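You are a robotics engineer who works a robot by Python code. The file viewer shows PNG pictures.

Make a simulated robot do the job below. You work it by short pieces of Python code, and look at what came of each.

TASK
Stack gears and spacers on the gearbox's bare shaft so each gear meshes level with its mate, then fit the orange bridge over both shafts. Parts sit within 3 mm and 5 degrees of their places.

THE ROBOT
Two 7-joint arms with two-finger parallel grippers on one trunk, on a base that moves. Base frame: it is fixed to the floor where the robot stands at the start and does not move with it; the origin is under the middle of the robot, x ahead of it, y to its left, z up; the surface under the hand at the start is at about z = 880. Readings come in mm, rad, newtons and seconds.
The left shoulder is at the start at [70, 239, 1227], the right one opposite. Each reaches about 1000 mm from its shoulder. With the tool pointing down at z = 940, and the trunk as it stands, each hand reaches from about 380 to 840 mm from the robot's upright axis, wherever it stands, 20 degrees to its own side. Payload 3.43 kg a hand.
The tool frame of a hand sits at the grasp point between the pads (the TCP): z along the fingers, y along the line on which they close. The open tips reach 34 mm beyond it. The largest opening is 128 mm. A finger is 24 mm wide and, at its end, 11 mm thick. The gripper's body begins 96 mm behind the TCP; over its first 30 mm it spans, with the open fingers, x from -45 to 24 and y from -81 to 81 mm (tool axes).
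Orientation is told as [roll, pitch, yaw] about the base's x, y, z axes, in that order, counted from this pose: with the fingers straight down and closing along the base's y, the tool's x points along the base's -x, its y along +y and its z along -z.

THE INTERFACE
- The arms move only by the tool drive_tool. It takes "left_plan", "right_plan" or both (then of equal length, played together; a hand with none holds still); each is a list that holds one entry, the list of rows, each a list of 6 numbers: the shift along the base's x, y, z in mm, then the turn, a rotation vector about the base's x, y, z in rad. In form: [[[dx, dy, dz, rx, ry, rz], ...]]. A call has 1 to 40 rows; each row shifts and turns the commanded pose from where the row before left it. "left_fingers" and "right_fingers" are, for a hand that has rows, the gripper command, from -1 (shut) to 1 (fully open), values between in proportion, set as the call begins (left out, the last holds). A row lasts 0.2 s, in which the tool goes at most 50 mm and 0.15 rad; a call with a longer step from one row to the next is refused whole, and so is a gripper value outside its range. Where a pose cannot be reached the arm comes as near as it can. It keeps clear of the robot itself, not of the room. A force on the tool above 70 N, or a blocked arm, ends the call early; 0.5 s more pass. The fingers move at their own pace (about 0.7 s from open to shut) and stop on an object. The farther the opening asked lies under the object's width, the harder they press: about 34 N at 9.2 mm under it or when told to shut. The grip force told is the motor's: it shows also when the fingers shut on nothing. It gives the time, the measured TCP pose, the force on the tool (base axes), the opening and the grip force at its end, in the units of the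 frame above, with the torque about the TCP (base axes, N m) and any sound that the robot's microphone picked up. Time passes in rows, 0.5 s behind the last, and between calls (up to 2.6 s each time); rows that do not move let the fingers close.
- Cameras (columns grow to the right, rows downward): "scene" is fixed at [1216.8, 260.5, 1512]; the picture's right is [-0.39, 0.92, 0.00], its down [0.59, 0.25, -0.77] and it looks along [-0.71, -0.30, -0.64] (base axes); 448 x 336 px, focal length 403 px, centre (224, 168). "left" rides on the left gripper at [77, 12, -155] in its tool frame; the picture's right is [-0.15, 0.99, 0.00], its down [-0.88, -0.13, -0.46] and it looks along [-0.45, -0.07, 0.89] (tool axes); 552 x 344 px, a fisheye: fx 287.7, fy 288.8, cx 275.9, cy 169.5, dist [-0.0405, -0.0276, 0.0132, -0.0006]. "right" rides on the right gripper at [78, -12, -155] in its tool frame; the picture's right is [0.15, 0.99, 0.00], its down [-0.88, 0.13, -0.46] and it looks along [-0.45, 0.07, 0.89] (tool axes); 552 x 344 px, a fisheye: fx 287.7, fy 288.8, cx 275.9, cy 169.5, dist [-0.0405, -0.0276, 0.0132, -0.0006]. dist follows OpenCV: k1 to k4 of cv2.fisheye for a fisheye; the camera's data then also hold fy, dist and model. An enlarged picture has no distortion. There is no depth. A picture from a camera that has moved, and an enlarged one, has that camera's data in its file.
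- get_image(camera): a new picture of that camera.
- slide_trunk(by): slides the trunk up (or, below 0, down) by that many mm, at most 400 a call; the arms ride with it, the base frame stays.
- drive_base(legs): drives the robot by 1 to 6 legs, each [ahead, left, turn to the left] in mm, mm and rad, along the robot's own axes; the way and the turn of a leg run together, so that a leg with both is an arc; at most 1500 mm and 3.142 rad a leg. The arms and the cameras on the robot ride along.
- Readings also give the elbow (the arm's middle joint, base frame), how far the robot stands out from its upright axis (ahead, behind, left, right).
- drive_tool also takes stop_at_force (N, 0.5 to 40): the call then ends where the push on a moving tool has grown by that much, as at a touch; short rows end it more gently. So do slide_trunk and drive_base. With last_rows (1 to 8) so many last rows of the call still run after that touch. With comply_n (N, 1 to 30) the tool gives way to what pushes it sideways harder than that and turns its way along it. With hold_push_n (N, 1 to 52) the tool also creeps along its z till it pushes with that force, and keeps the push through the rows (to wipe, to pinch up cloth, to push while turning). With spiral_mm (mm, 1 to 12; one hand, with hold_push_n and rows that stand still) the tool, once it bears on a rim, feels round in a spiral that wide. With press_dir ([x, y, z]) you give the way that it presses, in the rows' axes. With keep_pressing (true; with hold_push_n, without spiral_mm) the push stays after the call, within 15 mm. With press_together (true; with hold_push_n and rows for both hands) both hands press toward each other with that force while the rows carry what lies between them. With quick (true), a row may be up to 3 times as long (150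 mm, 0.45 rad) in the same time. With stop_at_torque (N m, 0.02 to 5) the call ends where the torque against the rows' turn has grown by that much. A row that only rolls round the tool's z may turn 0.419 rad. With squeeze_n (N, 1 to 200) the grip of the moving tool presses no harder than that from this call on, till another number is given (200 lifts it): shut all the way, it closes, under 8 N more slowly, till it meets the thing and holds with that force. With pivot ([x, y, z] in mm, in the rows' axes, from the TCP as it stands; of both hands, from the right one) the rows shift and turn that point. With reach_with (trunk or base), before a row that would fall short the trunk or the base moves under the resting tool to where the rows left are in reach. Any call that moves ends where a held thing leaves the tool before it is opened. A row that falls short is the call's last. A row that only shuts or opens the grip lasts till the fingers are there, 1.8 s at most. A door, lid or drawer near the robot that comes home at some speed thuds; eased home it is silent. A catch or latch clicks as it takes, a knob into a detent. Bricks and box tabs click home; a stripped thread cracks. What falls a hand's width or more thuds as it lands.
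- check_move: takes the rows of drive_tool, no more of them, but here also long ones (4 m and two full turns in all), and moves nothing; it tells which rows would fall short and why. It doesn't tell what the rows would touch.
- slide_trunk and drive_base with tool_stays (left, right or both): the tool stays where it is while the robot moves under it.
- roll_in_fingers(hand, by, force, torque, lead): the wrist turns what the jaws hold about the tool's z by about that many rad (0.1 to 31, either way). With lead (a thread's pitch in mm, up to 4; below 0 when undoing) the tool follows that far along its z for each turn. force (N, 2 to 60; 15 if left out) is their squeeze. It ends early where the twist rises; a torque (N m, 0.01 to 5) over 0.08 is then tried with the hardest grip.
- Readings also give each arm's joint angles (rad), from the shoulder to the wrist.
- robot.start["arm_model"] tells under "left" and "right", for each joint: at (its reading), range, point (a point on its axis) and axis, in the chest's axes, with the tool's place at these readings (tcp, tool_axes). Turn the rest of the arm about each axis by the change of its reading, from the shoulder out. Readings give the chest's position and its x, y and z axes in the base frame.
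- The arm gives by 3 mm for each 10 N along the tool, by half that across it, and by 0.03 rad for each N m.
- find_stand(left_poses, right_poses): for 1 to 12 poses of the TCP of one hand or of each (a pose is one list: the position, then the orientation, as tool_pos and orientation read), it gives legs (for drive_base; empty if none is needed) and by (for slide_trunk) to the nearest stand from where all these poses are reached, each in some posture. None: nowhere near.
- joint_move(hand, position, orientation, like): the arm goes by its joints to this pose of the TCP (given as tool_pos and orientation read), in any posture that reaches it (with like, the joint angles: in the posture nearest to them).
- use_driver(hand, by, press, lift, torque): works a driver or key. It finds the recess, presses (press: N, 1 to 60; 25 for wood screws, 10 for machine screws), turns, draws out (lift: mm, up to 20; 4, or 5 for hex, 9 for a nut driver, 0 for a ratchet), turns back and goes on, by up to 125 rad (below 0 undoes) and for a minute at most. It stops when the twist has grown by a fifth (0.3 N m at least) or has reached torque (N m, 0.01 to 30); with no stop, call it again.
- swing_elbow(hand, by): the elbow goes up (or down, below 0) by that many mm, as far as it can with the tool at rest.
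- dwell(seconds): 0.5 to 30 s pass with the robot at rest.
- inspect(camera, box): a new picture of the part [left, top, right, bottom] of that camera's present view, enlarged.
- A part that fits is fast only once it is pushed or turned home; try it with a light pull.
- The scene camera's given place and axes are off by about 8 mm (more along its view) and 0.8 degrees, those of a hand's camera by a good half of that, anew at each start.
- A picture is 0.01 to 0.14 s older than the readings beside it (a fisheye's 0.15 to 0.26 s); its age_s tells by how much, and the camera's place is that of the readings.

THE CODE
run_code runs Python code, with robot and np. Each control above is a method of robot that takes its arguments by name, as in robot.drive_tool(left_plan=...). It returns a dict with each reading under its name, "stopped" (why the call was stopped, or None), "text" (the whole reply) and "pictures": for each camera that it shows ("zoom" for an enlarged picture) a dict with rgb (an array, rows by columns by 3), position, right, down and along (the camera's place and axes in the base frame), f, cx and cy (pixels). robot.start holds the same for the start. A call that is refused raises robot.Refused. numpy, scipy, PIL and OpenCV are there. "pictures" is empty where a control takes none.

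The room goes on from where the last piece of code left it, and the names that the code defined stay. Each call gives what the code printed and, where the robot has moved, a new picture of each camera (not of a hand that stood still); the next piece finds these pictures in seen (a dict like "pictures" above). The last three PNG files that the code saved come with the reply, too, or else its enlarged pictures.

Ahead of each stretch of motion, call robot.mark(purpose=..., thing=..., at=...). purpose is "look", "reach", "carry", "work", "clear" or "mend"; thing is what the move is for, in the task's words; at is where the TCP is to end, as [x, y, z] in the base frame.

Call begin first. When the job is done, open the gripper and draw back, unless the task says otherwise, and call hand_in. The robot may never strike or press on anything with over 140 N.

Request:
begin()

```text
The code runs in /workdir/runs/start0.
time: 0.0
left_tool_pos: [491.3, 176.6, 1222.9]
left_orientation: [0.001, 0.002, 0.001]
left_force: [0.5, -0.3, 0.0]
left_wrist_torque: [0.0, 0.0, 0.0]
left_width: 128.2
left_grip_force: 0.0
left_joint angles: [1.756, 0.637, -1.122, 1.976, -1.185, 2.009, -1.682]
left_elbow: [423.3, 472.1, 1303.7]
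right_tool_pos: [488.2, -185.5, 1185.7]
right_orientation: [0.001, 0.004, 0.001]
right_force: [-0.6, 0.3, -0.7]
right_wrist_torque: [-0.03, 0.0, 0.01]
right_width: 128.4
right_grip_force: 0.0
right_joint angles: [1.918, 0.733, -1.442, 2.049, -1.171, 1.763, -1.77]
right_elbow: [390.3, -502.3, 1348.1]
trunk travel left (down, up): [-707.0, 233.0]
robot x, y, heading: [-1.2, 0.9, 0.003]
stands out: [539.0, 299.0, 551.0, 575.0]
chest position: [4.8, 0.5, 1226.1]
chest axes: [[1.0, 0.0, -0.004], [0.0, 1.0, 0.0001], [0.004, -0.0001, 1.0]]
at 0 s; pictures: scene, right, left
```

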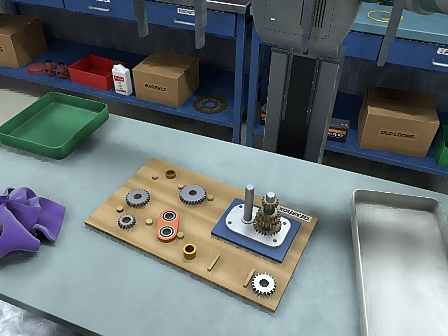

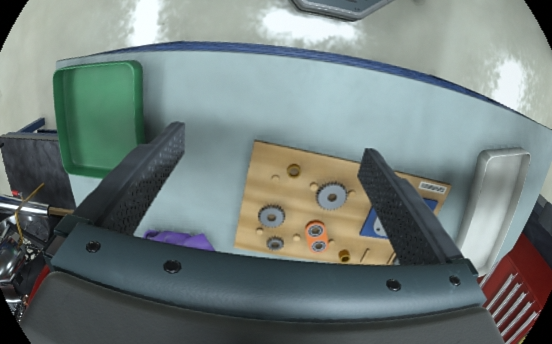

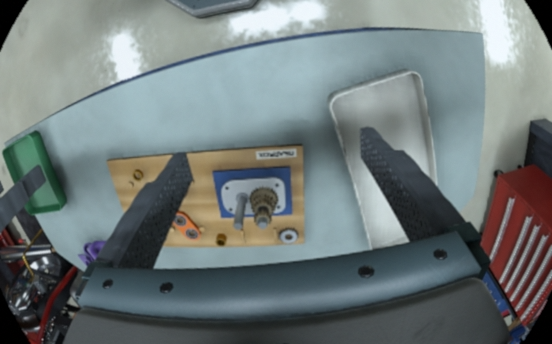

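```python
import numpy as np, cv2
from PIL import Image
print(robot.start.keys())
for k,v in robot.start['pictures'].items():
    print(k,{a:(b if a!='rgb' else b.shape) for a,b in v.items()})
Z={}
def zoom(cam,box,name):
    r=robot.inspect(camera=cam,box=box)
    p=r['pictures']['zoom']; Z[name]=p
    print(name,{a:(b if a!='rgb' else b.shape) for a,b in p.items()})
    Image.fromarray(p['rgb']).save(name+'.png')
    return p
zoom('scene',[205,175,310,265],'s_box')
zoom('scene',[95,160,220,255],'s_parts')
zoom('scene',[165,225,290,315],'s_front')
```

```text
dict_keys(['stopped', 'text', 'time', 'left_tool_pos', 'left_orientation', 'left_force', 'left_wrist_torque', 'left_width', 'left_grip_force', 'left_joint angles', 'left_elbow', 'right_tool_pos', 'right_orientation', 'right_force', 'right_wrist_torque', 'right_width', 'right_grip_force', 'right_joint angles', 'right_elbow', 'trunk travel left (down, up)', 'robot x, y, heading', 'stands out', 'chest position', 'chest axes', 'pictures', 'arm_model'])
scene {'position': array([1216.8,  260.5, 1512. ]), 'right': array([-0.3881,  0.9216,  0.    ]), 'down': array([ 0.5893,  0.2482, -0.7689]), 'along': array([-0.7086, -0.2984, -0.6394]), 'f': 403.4, 'cx': 224.0, 'cy': 168.0, 'age_s': 0.041, 'rgb': (336, 448, 3)}
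right {'position': array([ 410.1, -197.5, 1341.4]), 'right': array([-1.458e-01,  9.893e-01, -3.000e-04]), 'down': array([0.8815, 0.1301, 0.454 ]), 'along': array([ 0.4493,  0.0658, -0.891 ]), 'f': 287.7, 'cx': 275.9, 'cy': 169.5, 'fy': 288.8, 'dist': array([-0.0405, -0.0276,  0.0132, -0.0006]), 'model': 'fisheye', 'age_s': 0.25, 'rgb': (344, 552, 3)}
left {'position': array([ 414.9,  186.5, 1379.9]), 'right': array([ 1.459e-01,  9.893e-01, -6.000e-04]), 'down': array([ 0.881 , -0.1296,  0.4552]), 'along': array([ 0.4501, -0.0669, -0.8904]), 'f': 287.7, 'cx': 275.9, 'cy': 169.5, 'fy': 288.8, 'dist': array([-0.0405, -0.0276,  0.0132, -0.0006]), 'model': 'fisheye', 'age_s': 0.193, 'rgb': (344, 552, 3)}
s_box {'position': array([1216.8,  260.5, 1512. ]), 'right': array([-0.3881,  0.9216,  0.    ]), 'down': array([ 0.5893,  0.2482, -0.7689]), 'along': array([-0.7086, -0.2984, -0.6394]), 'f': 1505.9, 'cx': 98.9, 'cy': -26.1, 'age_s': 0.041, 'rgb': (336, 448, 3)}
s_parts {'position': array([1216.8,  260.5, 1512. ]), 'right': array([-0.3881,  0.9216,  0.    ]), 'down': array([ 0.5893,  0.2482, -0.7689]), 'along': array([-0.7086, -0.2984, -0.6394]), 'f': 1426.6, 'cx': 459.2, 'cy': 28.3, 'age_s': 0.041, 'rgb': (336, 448, 3)}
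s_front {'position': array([1216.8,  260.5, 1512. ]), 'right': array([-0.3881,  0.9216,  0.    ]), 'down': array([ 0.5893,  0.2482, -0.7689]), 'along': array([-0.7086, -0.2984, -0.6394]), 'f': 1445.6, 'cx': 211.5, 'cy': -197.6, 'age_s': 0.041, 'rgb': (336, 448, 3)}
at 0 s; pictures: s_box.png, s_parts.png, s_front.png
```

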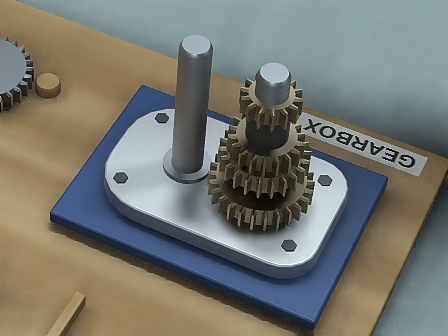

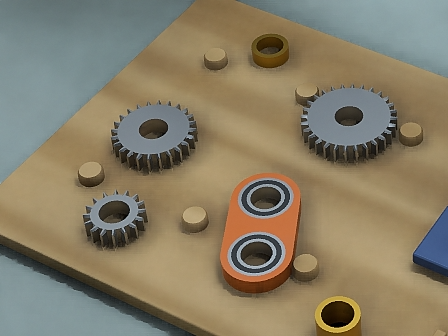

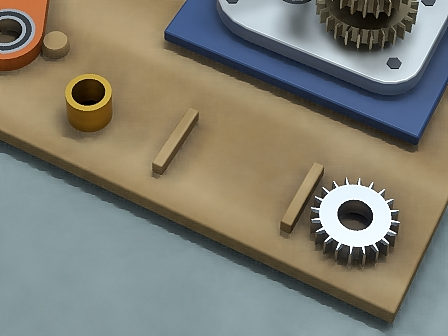

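```python
def zoom(cam,box,name,up=2,pr=False):
    r=robot.inspect(camera=cam,box=box)
    p=r['pictures']['zoom']; Z[name]=p
    if pr: print(name,{a:(b if a!='rgb' else b.shape) for a,b in p.items()})
    im=Image.fromarray(p['rgb']); im=im.resize((im.width*up,im.height*up),Image.LANCZOS); im.save(name+'.png')
    return p
zoom('scene',[232,182,304,236+4],'s_stack',pr=True)
zoom('left',[205,160,305,240],'l_stack',pr=True)
zoom('right',[245,155,365,265],'r_parts',pr=True)
```

```text
s_stack {'position': array([1216.8,  260.5, 1512. ]), 'right': array([-0.3881,  0.9216,  0.    ]), 'down': array([ 0.5893,  0.2482, -0.7689]), 'along': array([-0.7086, -0.2984, -0.6394]), 'f': 2336.7, 'cx': -30.9, 'cy': -81.1, 'age_s': 0.041, 'rgb': (336, 448, 3)}
l_stack {'position': array([ 414.9,  186.5, 1379.9]), 'right': array([ 1.459e-01,  9.893e-01, -6.000e-04]), 'down': array([ 0.881 , -0.1296,  0.4552]), 'along': array([ 0.4501, -0.0669, -0.8904]), 'f': 1523.4, 'cx': 393.6, 'cy': 106.3, 'age_s': 0.193, 'rgb': (552, 552, 3)}
r_parts {'position': array([ 410.1, -197.5, 1341.4]), 'right': array([-1.458e-01,  9.893e-01, -3.000e-04]), 'down': array([0.8815, 0.1301, 0.454 ]), 'along': array([ 0.4493,  0.0658, -0.891 ]), 'f': 1229.4, 'cx': 138.1, 'cy': 86.9, 'age_s': 0.25, 'rgb': (552, 552, 3)}
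at 0 s; pictures: s_stack.png, l_stack.png, r_parts.png
```

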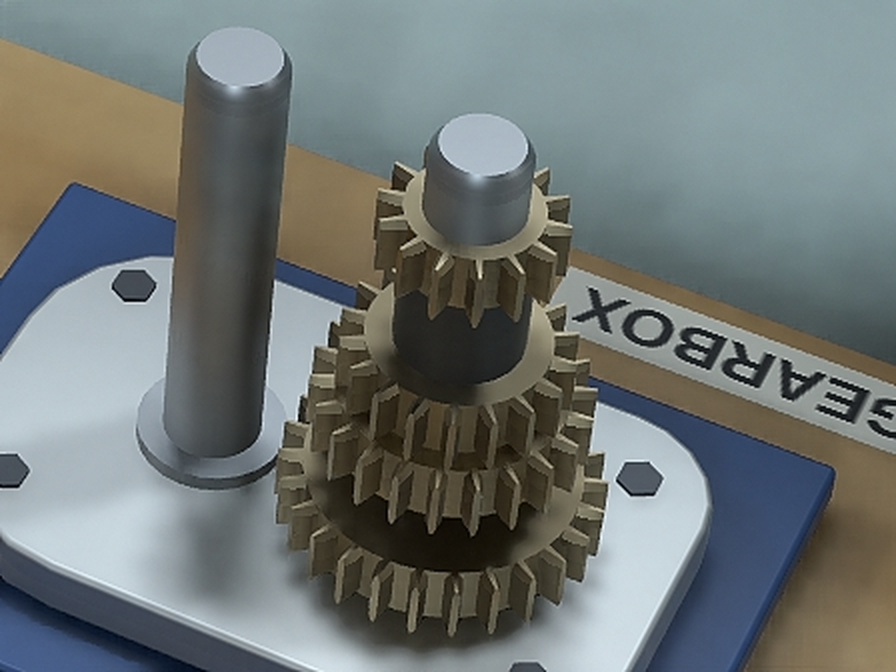

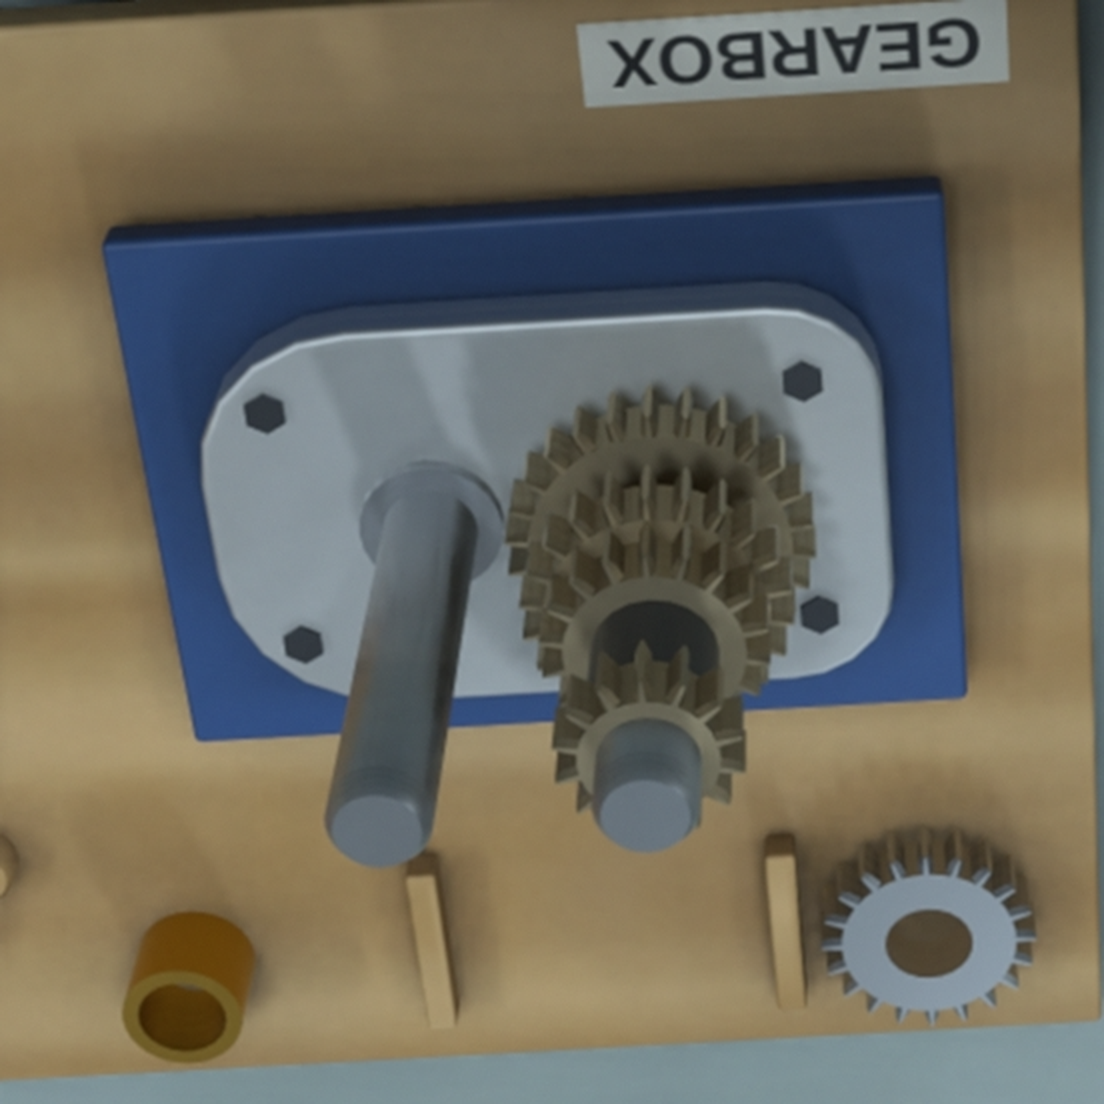

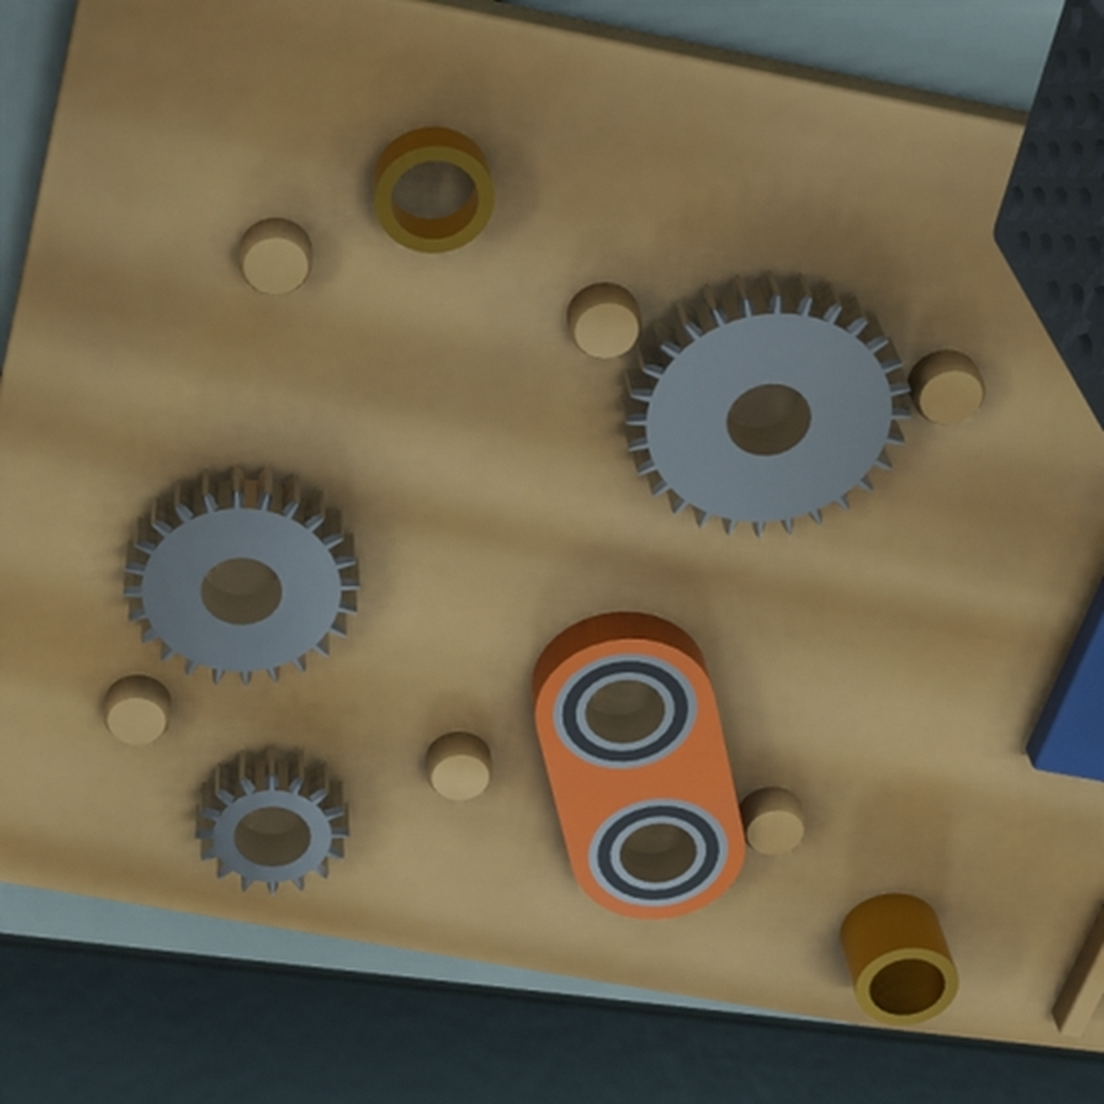

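```python
from scipy.optimize import least_squares
from scipy.spatial.transform import Rotation as Rot
def camR(p): 
    M=np.array([p['right'],p['down'],p['along']],float).T
    U,_,Vt=np.linalg.svd(M); return U@Vt
def ray(p,u,v):
    d=camR(p)@np.array([(u-p['cx'])/p['f'],(v-p['cy'])/p.get('fy',p['f']),1.]); return np.array(p['position'],float),d/np.linalg.norm(d)
def tri(obs):
    A=np.zeros((3,3));b=np.zeros(3);rs=[]
    for p,u,v in obs:
        o,d=ray(p,u,v);M=np.eye(3)-np.outer(d,d);A+=M;b+=M@o;rs.append((o,M))
    X=np.linalg.solve(A,b); return X,[round(np.linalg.norm(M@(X-o)),1) for o,M in rs]
def onz(p,u,v,z):
    o,d=ray(p,u,v); return o+d*(z-o[2])/d[2]
np.set_printoptions(precision=2,suppress=True,linewidth=160)
def O(n,u,v,s=2): return (Z[n],u/s,v/s)
pts={
'bare':[O('s_stack',240,57),O('l_stack',377,829)],
'full':[O('s_stack',484,144),O('l_stack',646,815)],
'b1':[O('s_stack',134,286),O('l_stack',264,413)],
'b2':[O('s_stack',639,478),O('l_stack',802,381)],
'b3':[O('s_box',121,178,1),O('l_stack',303,644)],
'b4':[O('s_box',289,245.5,1),O('l_stack',820,614)],
'g20':[O('s_front',355,214,1),O('l_stack',929,942)],
'spL':[O('s_front',88.5,92,1),O('l_stack',183,1016),O('r_parts',907,987)],
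'spS':[O('s_parts',270,45,1),O('r_parts',434,199)],
'g30':[O('s_parts',349,116,1),O('r_parts',769,419)],
'g24':[O('s_parts',153,128.5,1),O('r_parts',241,591)],
'g14':[O('s_parts',114,212,1),O('r_parts',272,836)],
'br1':[O('s_parts',266,197,1),O('r_parts',624,711)],
'br2':[O('s_parts',257.5,254,1),O('r_parts',658,853)],
}
for k,o in pts.items(): print(k,*tri(o))
print(robot.start['arm_model'])
```

```text
bare [ 693.65   87.44 1012.78] [np.float64(4.8), np.float64(4.8)]
full [ 697.55  128.44 1012.16] [np.float64(5.4), np.float64(5.4)]
b1 [667.98  62.29 927.58] [np.float64(4.6), np.float64(4.6)]
b2 [676.44 155.61 925.72] [np.float64(5.5), np.float64(5.5)]
b3 [716.55  58.11 926.84] [np.float64(4.4), np.float64(4.4)]
b4 [725.17 151.59 924.99] [np.float64(5.3), np.float64(5.3)]
g20 [812.71 160.48 913.47] [np.float64(5.0), np.float64(5.0)]
spL [804.09  11.38 922.26] [np.float64(6.1), np.float64(1.8), np.float64(5.2)]
spS [ 621.96 -129.26  916.52] [np.float64(6.5), np.float64(6.5)]
g30 [662.41 -52.58 916.13] [np.float64(6.4), np.float64(6.4)]
g24 [ 718.66 -154.6   918.96] [np.float64(5.4), np.float64(5.4)]
g14 [ 784.74 -138.53  918.24] [np.float64(5.2), np.float64(5.2)]
br1 [740.56 -66.56 915.98] [np.float64(6.0), np.float64(6.0)]
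br2 [779.65 -50.37 915.36] [np.float64(5.9), np.float64(5.9)]
{'left': {'at': [1.75632, 0.63757, -1.12172, 1.97519, -1.1856, 2.00887, -1.68267], 'range': [[-1.15192, 2.96706], [-0.40143, 2.56563], [-2.56563, 2.56563], [0.03491, 2.51327], [-2.86234, 2.86234], [-2.00713, 2.00713], [-3.00197, 3.00197]], 'point': [[65.1, 163.4, 0.6], [65.1, 239.6, 0.6], [166.5, 316.1, 20.1], [417.7, 470.9, 82.7], [457.6, 382.6, 139.8], [480.1, 176.7, 237.2], [480.5, 176.6, 182.2]], 'axis': [[0.0, -1.0, 0.0001], [-0.1885, 0.0001, 0.9821], [-0.7892, -0.5952, -0.1514], [0.4236, -0.349, -0.8359], [-0.0983, 0.8997, -0.4254], [0.9937, 0.112, 0.0073], [-0.0074, 0.0004, 1.0]], 'slides': [False, False, False, False, False, False, False], 'tcp': [481.9, 176.6, 1.2], 'tool_axes': [[-1.0, -0.0004, -0.0074], [-0.0004, 1.0, -0.0004], [0.0074, -0.0004, -1.0]]}, 'right': {'at': [1.91794, 0.73234, -1.44147, 2.04849, -1.17164, 1.76313, -1.76941], 'range': [[-1.15192, 2.96706], [-0.40143, 2.56563], [-2.56563, 2.56563], [0.03491, 2.51327], [-2.86234, 2.86234], [-2.00713, 2.00713], [-3.00197, 3.00197]], 'point': [[65.1, -163.2, 0.6], [65.1, -239.3, 0.6], [154.8, -325.2, 33.5], [383.1, -501.7, 121.7], [432.7, -406.3, 155.1], [476.7, -186.1, 199.1], [477.1, -186.1, 144.1]], 'axis': [[0.0, -1.0, 0.0001], [0.344, -0.0001, -0.939], [0.6982, -0.6685, 0.2559], [-0.4221, -0.0958, 0.9015], [0.1924, 0.9623, 0.1923], [-0.9803, 0.1974, -0.007], [0.0071, -0.0002, -1.0]], 'slides': [False, False, False, False, False, False, False], 'tcp': [478.4, -186.1, -36.9], 'tool_axes': [[-1.0, 0.0, -0.0071], [0.0, 1.0, -0.0002], [0.0071, -0.0002, -1.0]]}}
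at 0 s; pictures: none, as the robot has not moved
```

```python
P0={k:tri(o)[0] for k,o in pts.items()}
def proj(p,X):
    X=np.atleast_2d(np.array(X,float)); c=(X-p['position'])@camR(p)
    a=c[:,0]/c[:,2];b=c[:,1]/c[:,2]
    if p.get('model')=='fisheye':
        r=np.hypot(a,b);th=np.arctan2(np.hypot(c[:,0],c[:,1]),c[:,2]);k=p['dist']
        td=th*(1+k[0]*th**2+k[1]*th**4+k[2]*th**6+k[3]*th**8); s=td/np.maximum(r,1e-9);a=a*s;b=b*s
    return np.c_[p['f']*a+p['cx'],p.get('fy',p['f'])*b+p['cy']]
def ray(p,u,v):
    a=(u-p['cx'])/p['f'];b=(v-p['cy'])/p.get('fy',p['f'])
    if p.get('model')=='fisheye':
        td=np.hypot(a,b);k=p['dist'];th=td
        for i in range(30): th=td/(1+k[0]*th**2+k[1]*th**4+k[2]*th**6+k[3]*th**8)
        s=np.tan(th)/max(td,1e-9);a*=s;b*=s
    d=camR(p)@np.array([a,b,1.]); return np.array(p['position'],float),d/np.linalg.norm(d)
S=robot.start['pictures']
print('table edge',onz(S['right'],200,50,885),onz(S['right'],350,63,885),onz(S['right'],480,102,885),onz(S['left'],250,46,885))
print('base front',onz(S['right'],330,20,150),onz(S['left'],200,17,150))
r=robot.find_stand(right_poses=[[785,-138,938,0,0,1.48],[813,160,938,0,0,1.48],[804,11,945,0,0,1.48],[694,87,1070,0,0,1.48],[694,87,960,0,0,1.48],[622,-129,938,0,0,1.48],[760,-58,938,0,0,0.39]])
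print(r['text'])
r=robot.find_stand(right_poses=[[785,-138,938,0,0,1.48],[804,11,945,0,0,1.48],[694,87,1070,0,0,1.48],[694,87,960,0,0,1.48],[622,-129,938,0,0,1.48],[760,-58,938,0,0,0.39]],left_poses=[[813,160,938,0,0,-1.66],[694,87,1070,0,0,-1.66]])
print(r['text'])
zoom('right',[90,110,210,230],'r_f1',pr=True,up=1)
zoom('right',[340,135,460,255],'r_f2',pr=True,up=1)
zoom('scene',[110,0,230,90],'s_f',pr=True)
```

```text
table edge [ 447.13 -314.54  885.  ] [433.82 -73.99 885.  ] [430.83 218.9  885.  ] [428.04 140.08 885.  ]
base front [306.9   9.  150. ] [ 273.26 -119.06  150.  ]
legs: [[75.0, 75.0, 0.0], [0.0, 0.0, 0.524]]
by: 0.0
legs: [[75.0, 75.0, 0.0]]
by: 0.0
r_f1 {'position': array([ 410.1, -197.5, 1341.4]), 'right': array([-0.15,  0.99, -0.  ]), 'down': array([0.88, 0.13, 0.45]), 'along': array([ 0.45,  0.07, -0.89]), 'f': 982.3, 'cx': 781.2, 'cy': 273.5, 'age_s': 0.25, 'rgb': (552, 552, 3)}
r_f2 {'position': array([ 410.1, -197.5, 1341.4]), 'right': array([-0.15,  0.99, -0.  ]), 'down': array([0.88, 0.13, 0.45]), 'along': array([ 0.45,  0.07, -0.89]), 'f': 959.3, 'cx': -218.8, 'cy': 166.5, 'age_s': 0.25, 'rgb': (552, 552, 3)}
s_f {'position': array([1216.8,  260.5, 1512. ]), 'right': array([-0.39,  0.92,  0.  ]), 'down': array([ 0.59,  0.25, -0.77]), 'along': array([-0.71, -0.3 , -0.64]), 'f': 1505.9, 'cx': 425.6, 'cy': 627.2, 'age_s': 0.041, 'rgb': (336, 448, 3)}
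at 0 s; pictures: scene, r_f1.png, r_f2.png, s_f.png
```

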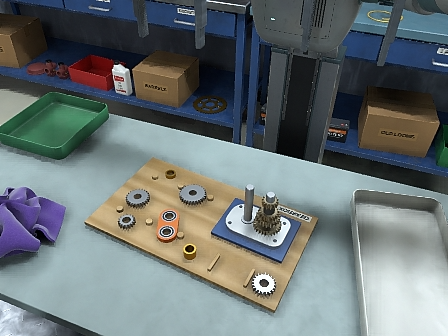

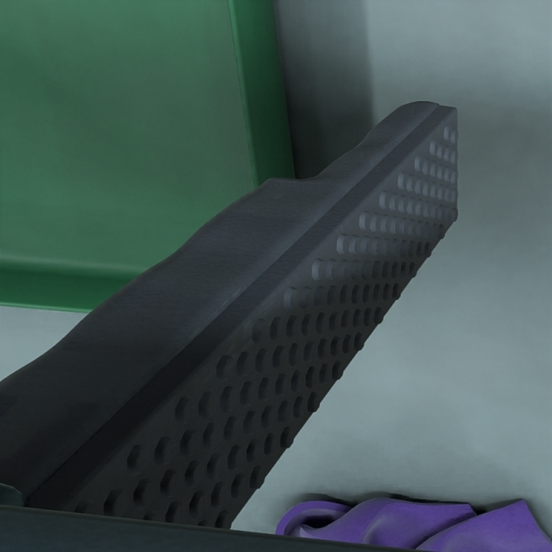

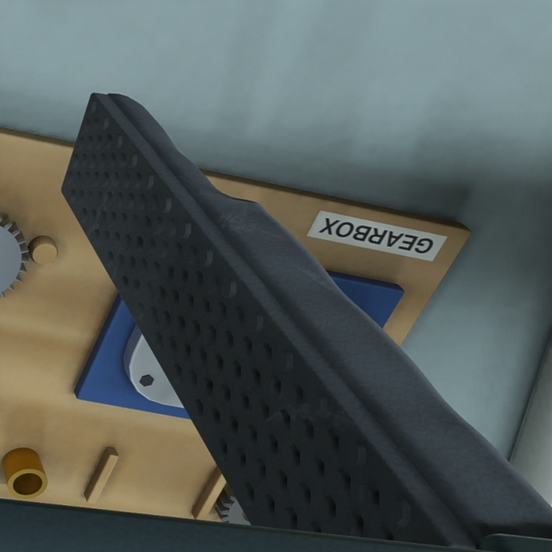

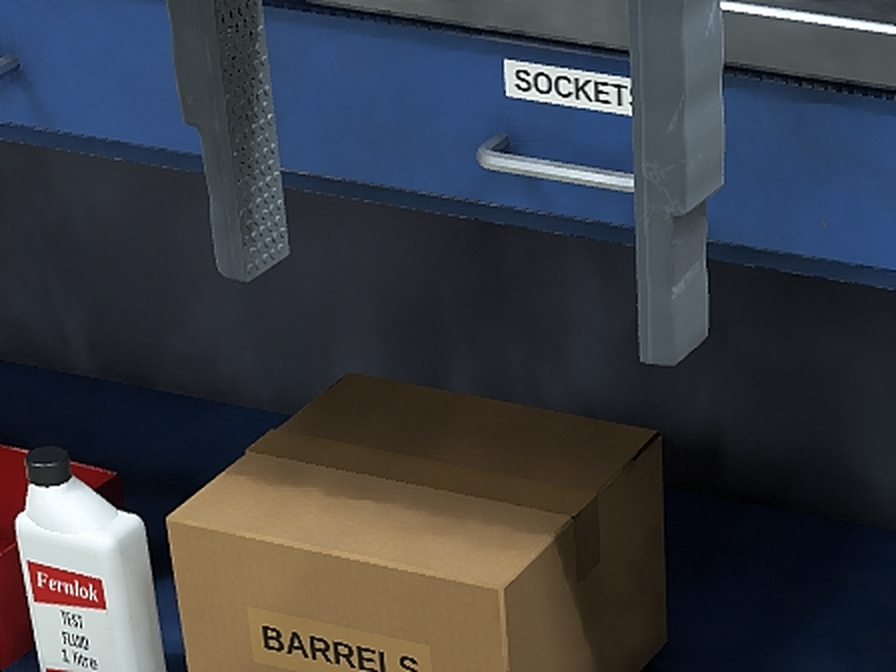

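```python
AM=robot.start['arm_model']
def fk(hand,q):
    m=AM[hand];R=np.eye(3);t=np.zeros(3);el=None
    for i in range(7):
        if i==3: el=R@np.array(m['point'][3])+t
        a=np.array(m['axis'][i]);a=a/np.linalg.norm(a);p=np.array(m['point'][i])
        Ri=Rot.from_rotvec(a*(q[i]-m['at'][i])).as_matrix()
        t=R@(p-Ri@p)+t;R=R@Ri
    return R@np.array(m['tcp'])+t,R@np.array(m['tool_axes']).T,el
R0=np.diag([-1.,1,-1])
def toolR(o): return Rot.from_euler('xyz',o).as_matrix()@R0
def ik(hand,pos,yaw,chest):
    m=AM[hand];rg=np.array(m['range']);q0=np.clip(m['at'],rg[:,0]+.01,rg[:,1]-.01)
    def f(q):
        p,R,_=fk(hand,q);return np.r_[p-(np.array(pos)-chest),200*Rot.from_matrix(R@toolR([0,0,yaw]).T).as_rotvec(),0.3*(q-q0)]
    s=least_squares(f,q0,bounds=(rg[:,0],rg[:,1]));return s.x,round(np.linalg.norm(s.fun[:6]),1),fk(hand,s.x)[2]+chest
ch=np.array([95,-190,1226.])
for pos,yaw in [([785,-138,938],1.48),([813,160,938],1.48),([804,11,945],1.48),([694,87,1070],1.48),([694,87,960],1.48),([622,-129,938],1.48),([662,-52,938],1.48),([760,-58,938],.39)]:
    print(pos,*ik('left',pos,yaw,ch))
VIEWS={}
def tiles(cam,name,centers,w=None):
    pics=[]
    W,H=(448,336) if cam=='scene' else (552,344)
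    bw,bh=(72,54) if cam=='scene' else (84,84)
    if w: bw,bh=w
    for u,v in centers:
        l=int(np.clip(u-bw/2,0,W-bw));t=int(np.clip(v-bh/2,0,H-bh))
        pics.append(robot.inspect(camera=cam,box=[l,t,l+bw,t+bh])['pictures']['zoom'])
    VIEWS.setdefault(name,{'cam':cam,'pics':[]})['pics']+=pics
    return pics
tiles('scene','S0',[(135,208),(175,182),(195,195),(168,228),(195,255),(262,282),(262,205),(245,220),(272,235),(290,215)])
tiles('right','R0',[(272,228),(292,180),(332,197),(318,236),(350,240),(400,215),(432,195)])
tiles('left','L0',[(250,205),(275,170),(280,228),(222,228),(185,222),(140,180)])
print([round(p['f']) for v in VIEWS.values() for p in v['pics']])
zoom('left',[130,130,220,220],'l_f1',pr=False,up=2)
zoom('left',[330,110,420,200],'l_f2',pr=False,up=2)
zoom('scene',[360,10,432,80],'s_fl',up=2)
```

```text
[785, -138, 938] [ 1.4   0.26 -1.42  1.28 -1.76  1.63 -0.66] 0.0 [ 577.23  128.37 1160.52]
[813, 160, 938] [ 1.39  0.7  -1.39  1.23 -1.72  1.59 -1.14] 0.0 [ 505.09  299.61 1171.38]
[804, 11, 945] [ 1.4   0.51 -1.39  1.32 -1.74  1.63 -0.87] 0.0 [ 545.88  228.87 1166.54]
[694, 87, 1070] [ 1.53  0.8  -1.29  1.76 -1.55  1.82 -0.7 ] 0.0 [ 480.62  335.64 1222.65]
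[694, 87, 960] [ 1.34  0.81 -1.32  1.78 -1.71  1.69 -0.72] 0.0 [ 471.06  338.84 1161.71]
[622, -129, 938] [ 1.27  0.42 -1.33  1.92 -1.79  1.77 -0.22] 0.0 [ 548.47  195.75 1115.35]
[662, -52, 938] [ 1.28  0.57 -1.32  1.86 -1.77  1.72 -0.42] 0.0 [ 525.22  253.9  1129.02]
[760, -58, 938] [ 1.4   0.46 -1.43  1.48 -1.73  1.62 -1.74] 0.0 [ 553.74  209.73 1163.55]
[2510, 2510, 2510, 2510, 2510, 2510, 2510, 2510, 2510, 2510, 1774, 1845, 1745, 1688, 1584, 1371, 1206, 1807, 1860, 1774, 1698, 1546, 1371]
at 0 s; pictures: l_f1.png, l_f2.png, s_fl.png
```

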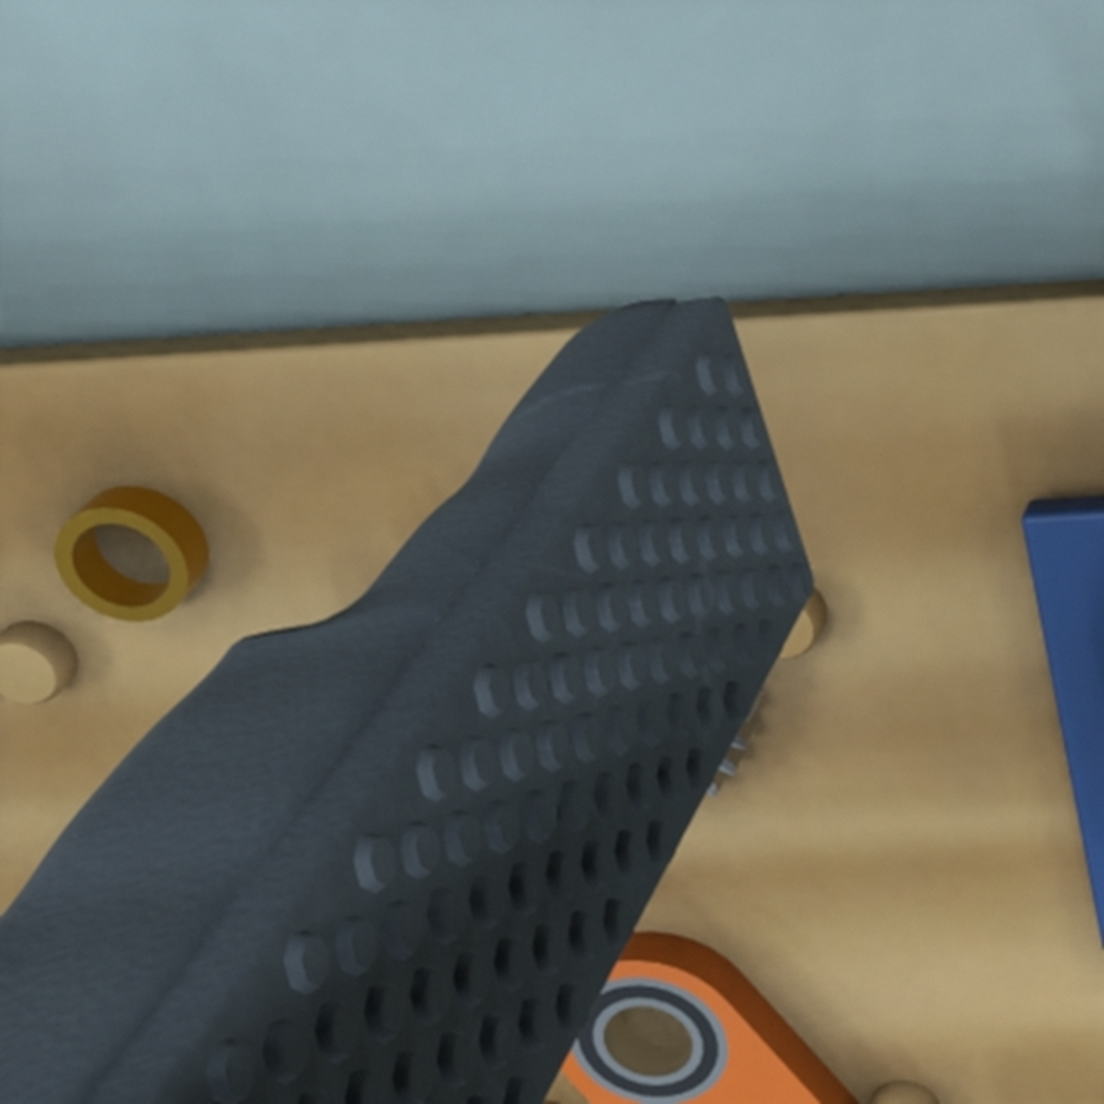

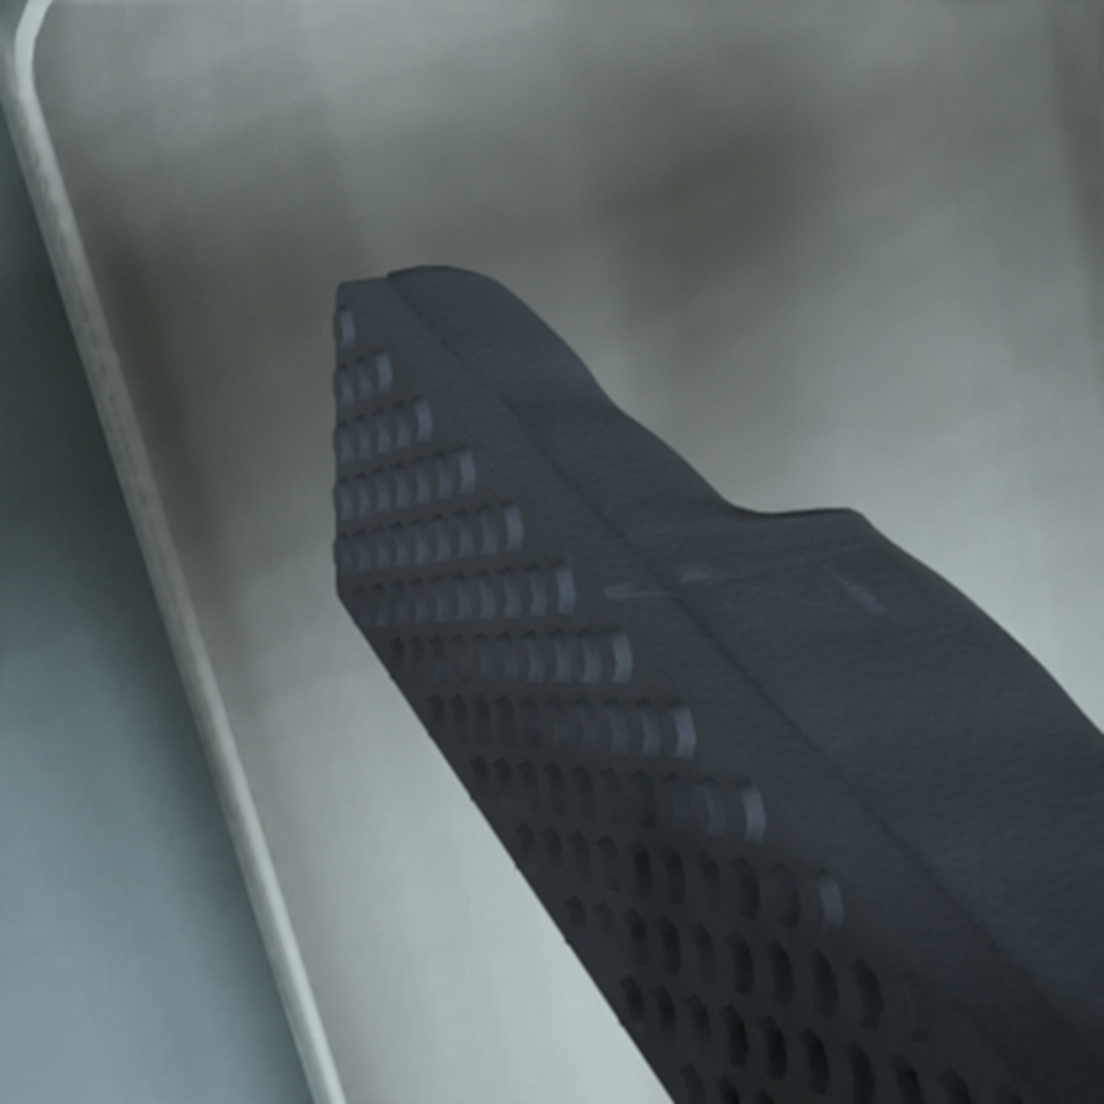

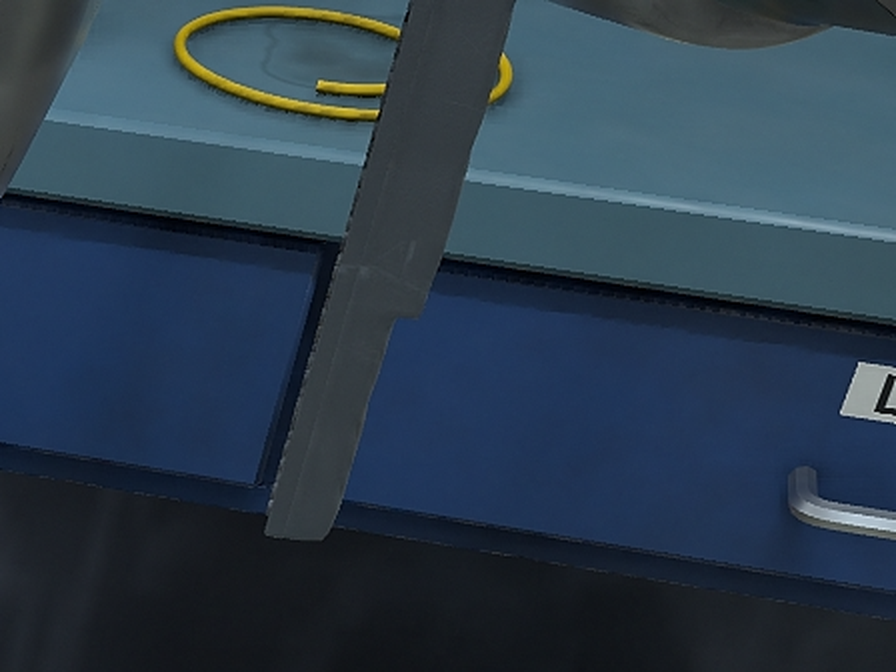

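```python
def brief(r,h='left'):
    print({k:(np.round(r[k],3).tolist() if not isinstance(r[k],(str,type(None))) else r[k]) for k in r if k in('stopped','time',h+'_tool_pos',h+'_orientation',h+'_force',h+'_wrist_torque',h+'_width',h+'_grip_force') or 'sound' in k or 'mean' in k})
VIEWS['L0']['read']=robot.start;VIEWS['R0']['read']=robot.start
robot.mark(purpose='reach',thing='smallest gear',at=[581,-13,1223])
r=robot.drive_base(legs=[[90,-190,0]])
print(r['text']); RD1=r
```

```text
time: 2.4
left_tool_pos: [580.0, -13.4, 1224.2]
left_orientation: [0.001, 0.003, -0.001]
left_force: [0.3, -0.6, 0.5]
left_wrist_torque: [0.02, 0.03, 0.0]
left_width: 128.2
left_grip_force: 0.1
left_joint angles: [1.756, 0.637, -1.122, 1.976, -1.185, 2.009, -1.682]
left_elbow: [513.2, 279.1, 1311.6]
right_tool_pos: [576.4, -375.5, 1186.6]
right_orientation: [0.001, 0.004, 0.0]
right_force: [-0.8, -0.3, 0.6]
right_wrist_torque: [-0.05, -0.02, -0.01]
right_width: 128.4
right_grip_force: 0.1
right_joint angles: [1.918, 0.733, -1.442, 2.049, -1.171, 1.763, -1.77]
right_elbow: [476.1, -690.3, 1349.6]
trunk travel left (down, up): [-707.0, 233.0]
robot x, y, heading: [88.9, -190.4, -0.003]
stands out: [538.0, 299.0, 552.0, 574.0]
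chest position: [93.6, -189.8, 1227.2]
chest axes: [[1.0, -0.0012, -0.0037], [0.0012, 1.0, -0.0003], [0.0037, 0.0003, 1.0]]
at 2 s; pictures: scene, right, left
```

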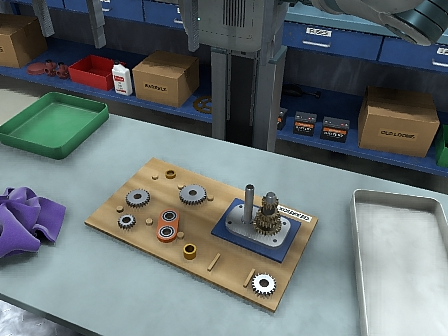

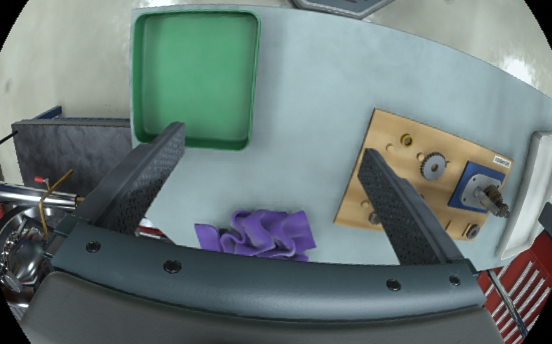

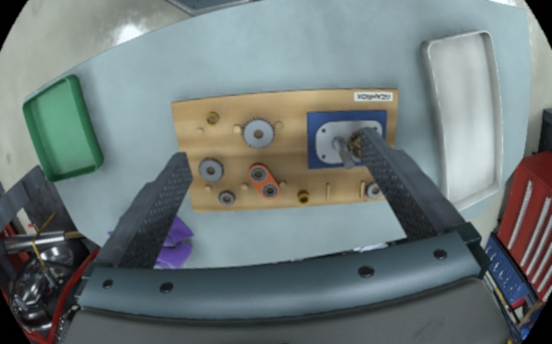

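```python
a=tiles('left','L1',[(225,180),(232,128),(270,135),(280,185),(345,140),(360,175),(365,110)]);VIEWS['L1']['read']=RD1
b=tiles('right','R1',[(420,155),(485,195),(470,215)],w=(64,64));VIEWS['R1']['read']=RD1
def save(p,name,up=2):
    rgb=p['rgb'] if isinstance(p,dict) else p
    im=Image.fromarray(rgb); im.resize((int(im.width*up),int(im.height*up)),Image.LANCZOS).save(name+'.png')
save(np.hstack([a[0]['rgb'],a[1]['rgb']]),'a',1);save(np.hstack([a[3]['rgb'],a[4]['rgb']]),'b',1);save(b[1],'c')
```

```text
at 2 s; pictures: a.png, b.png, c.png
```

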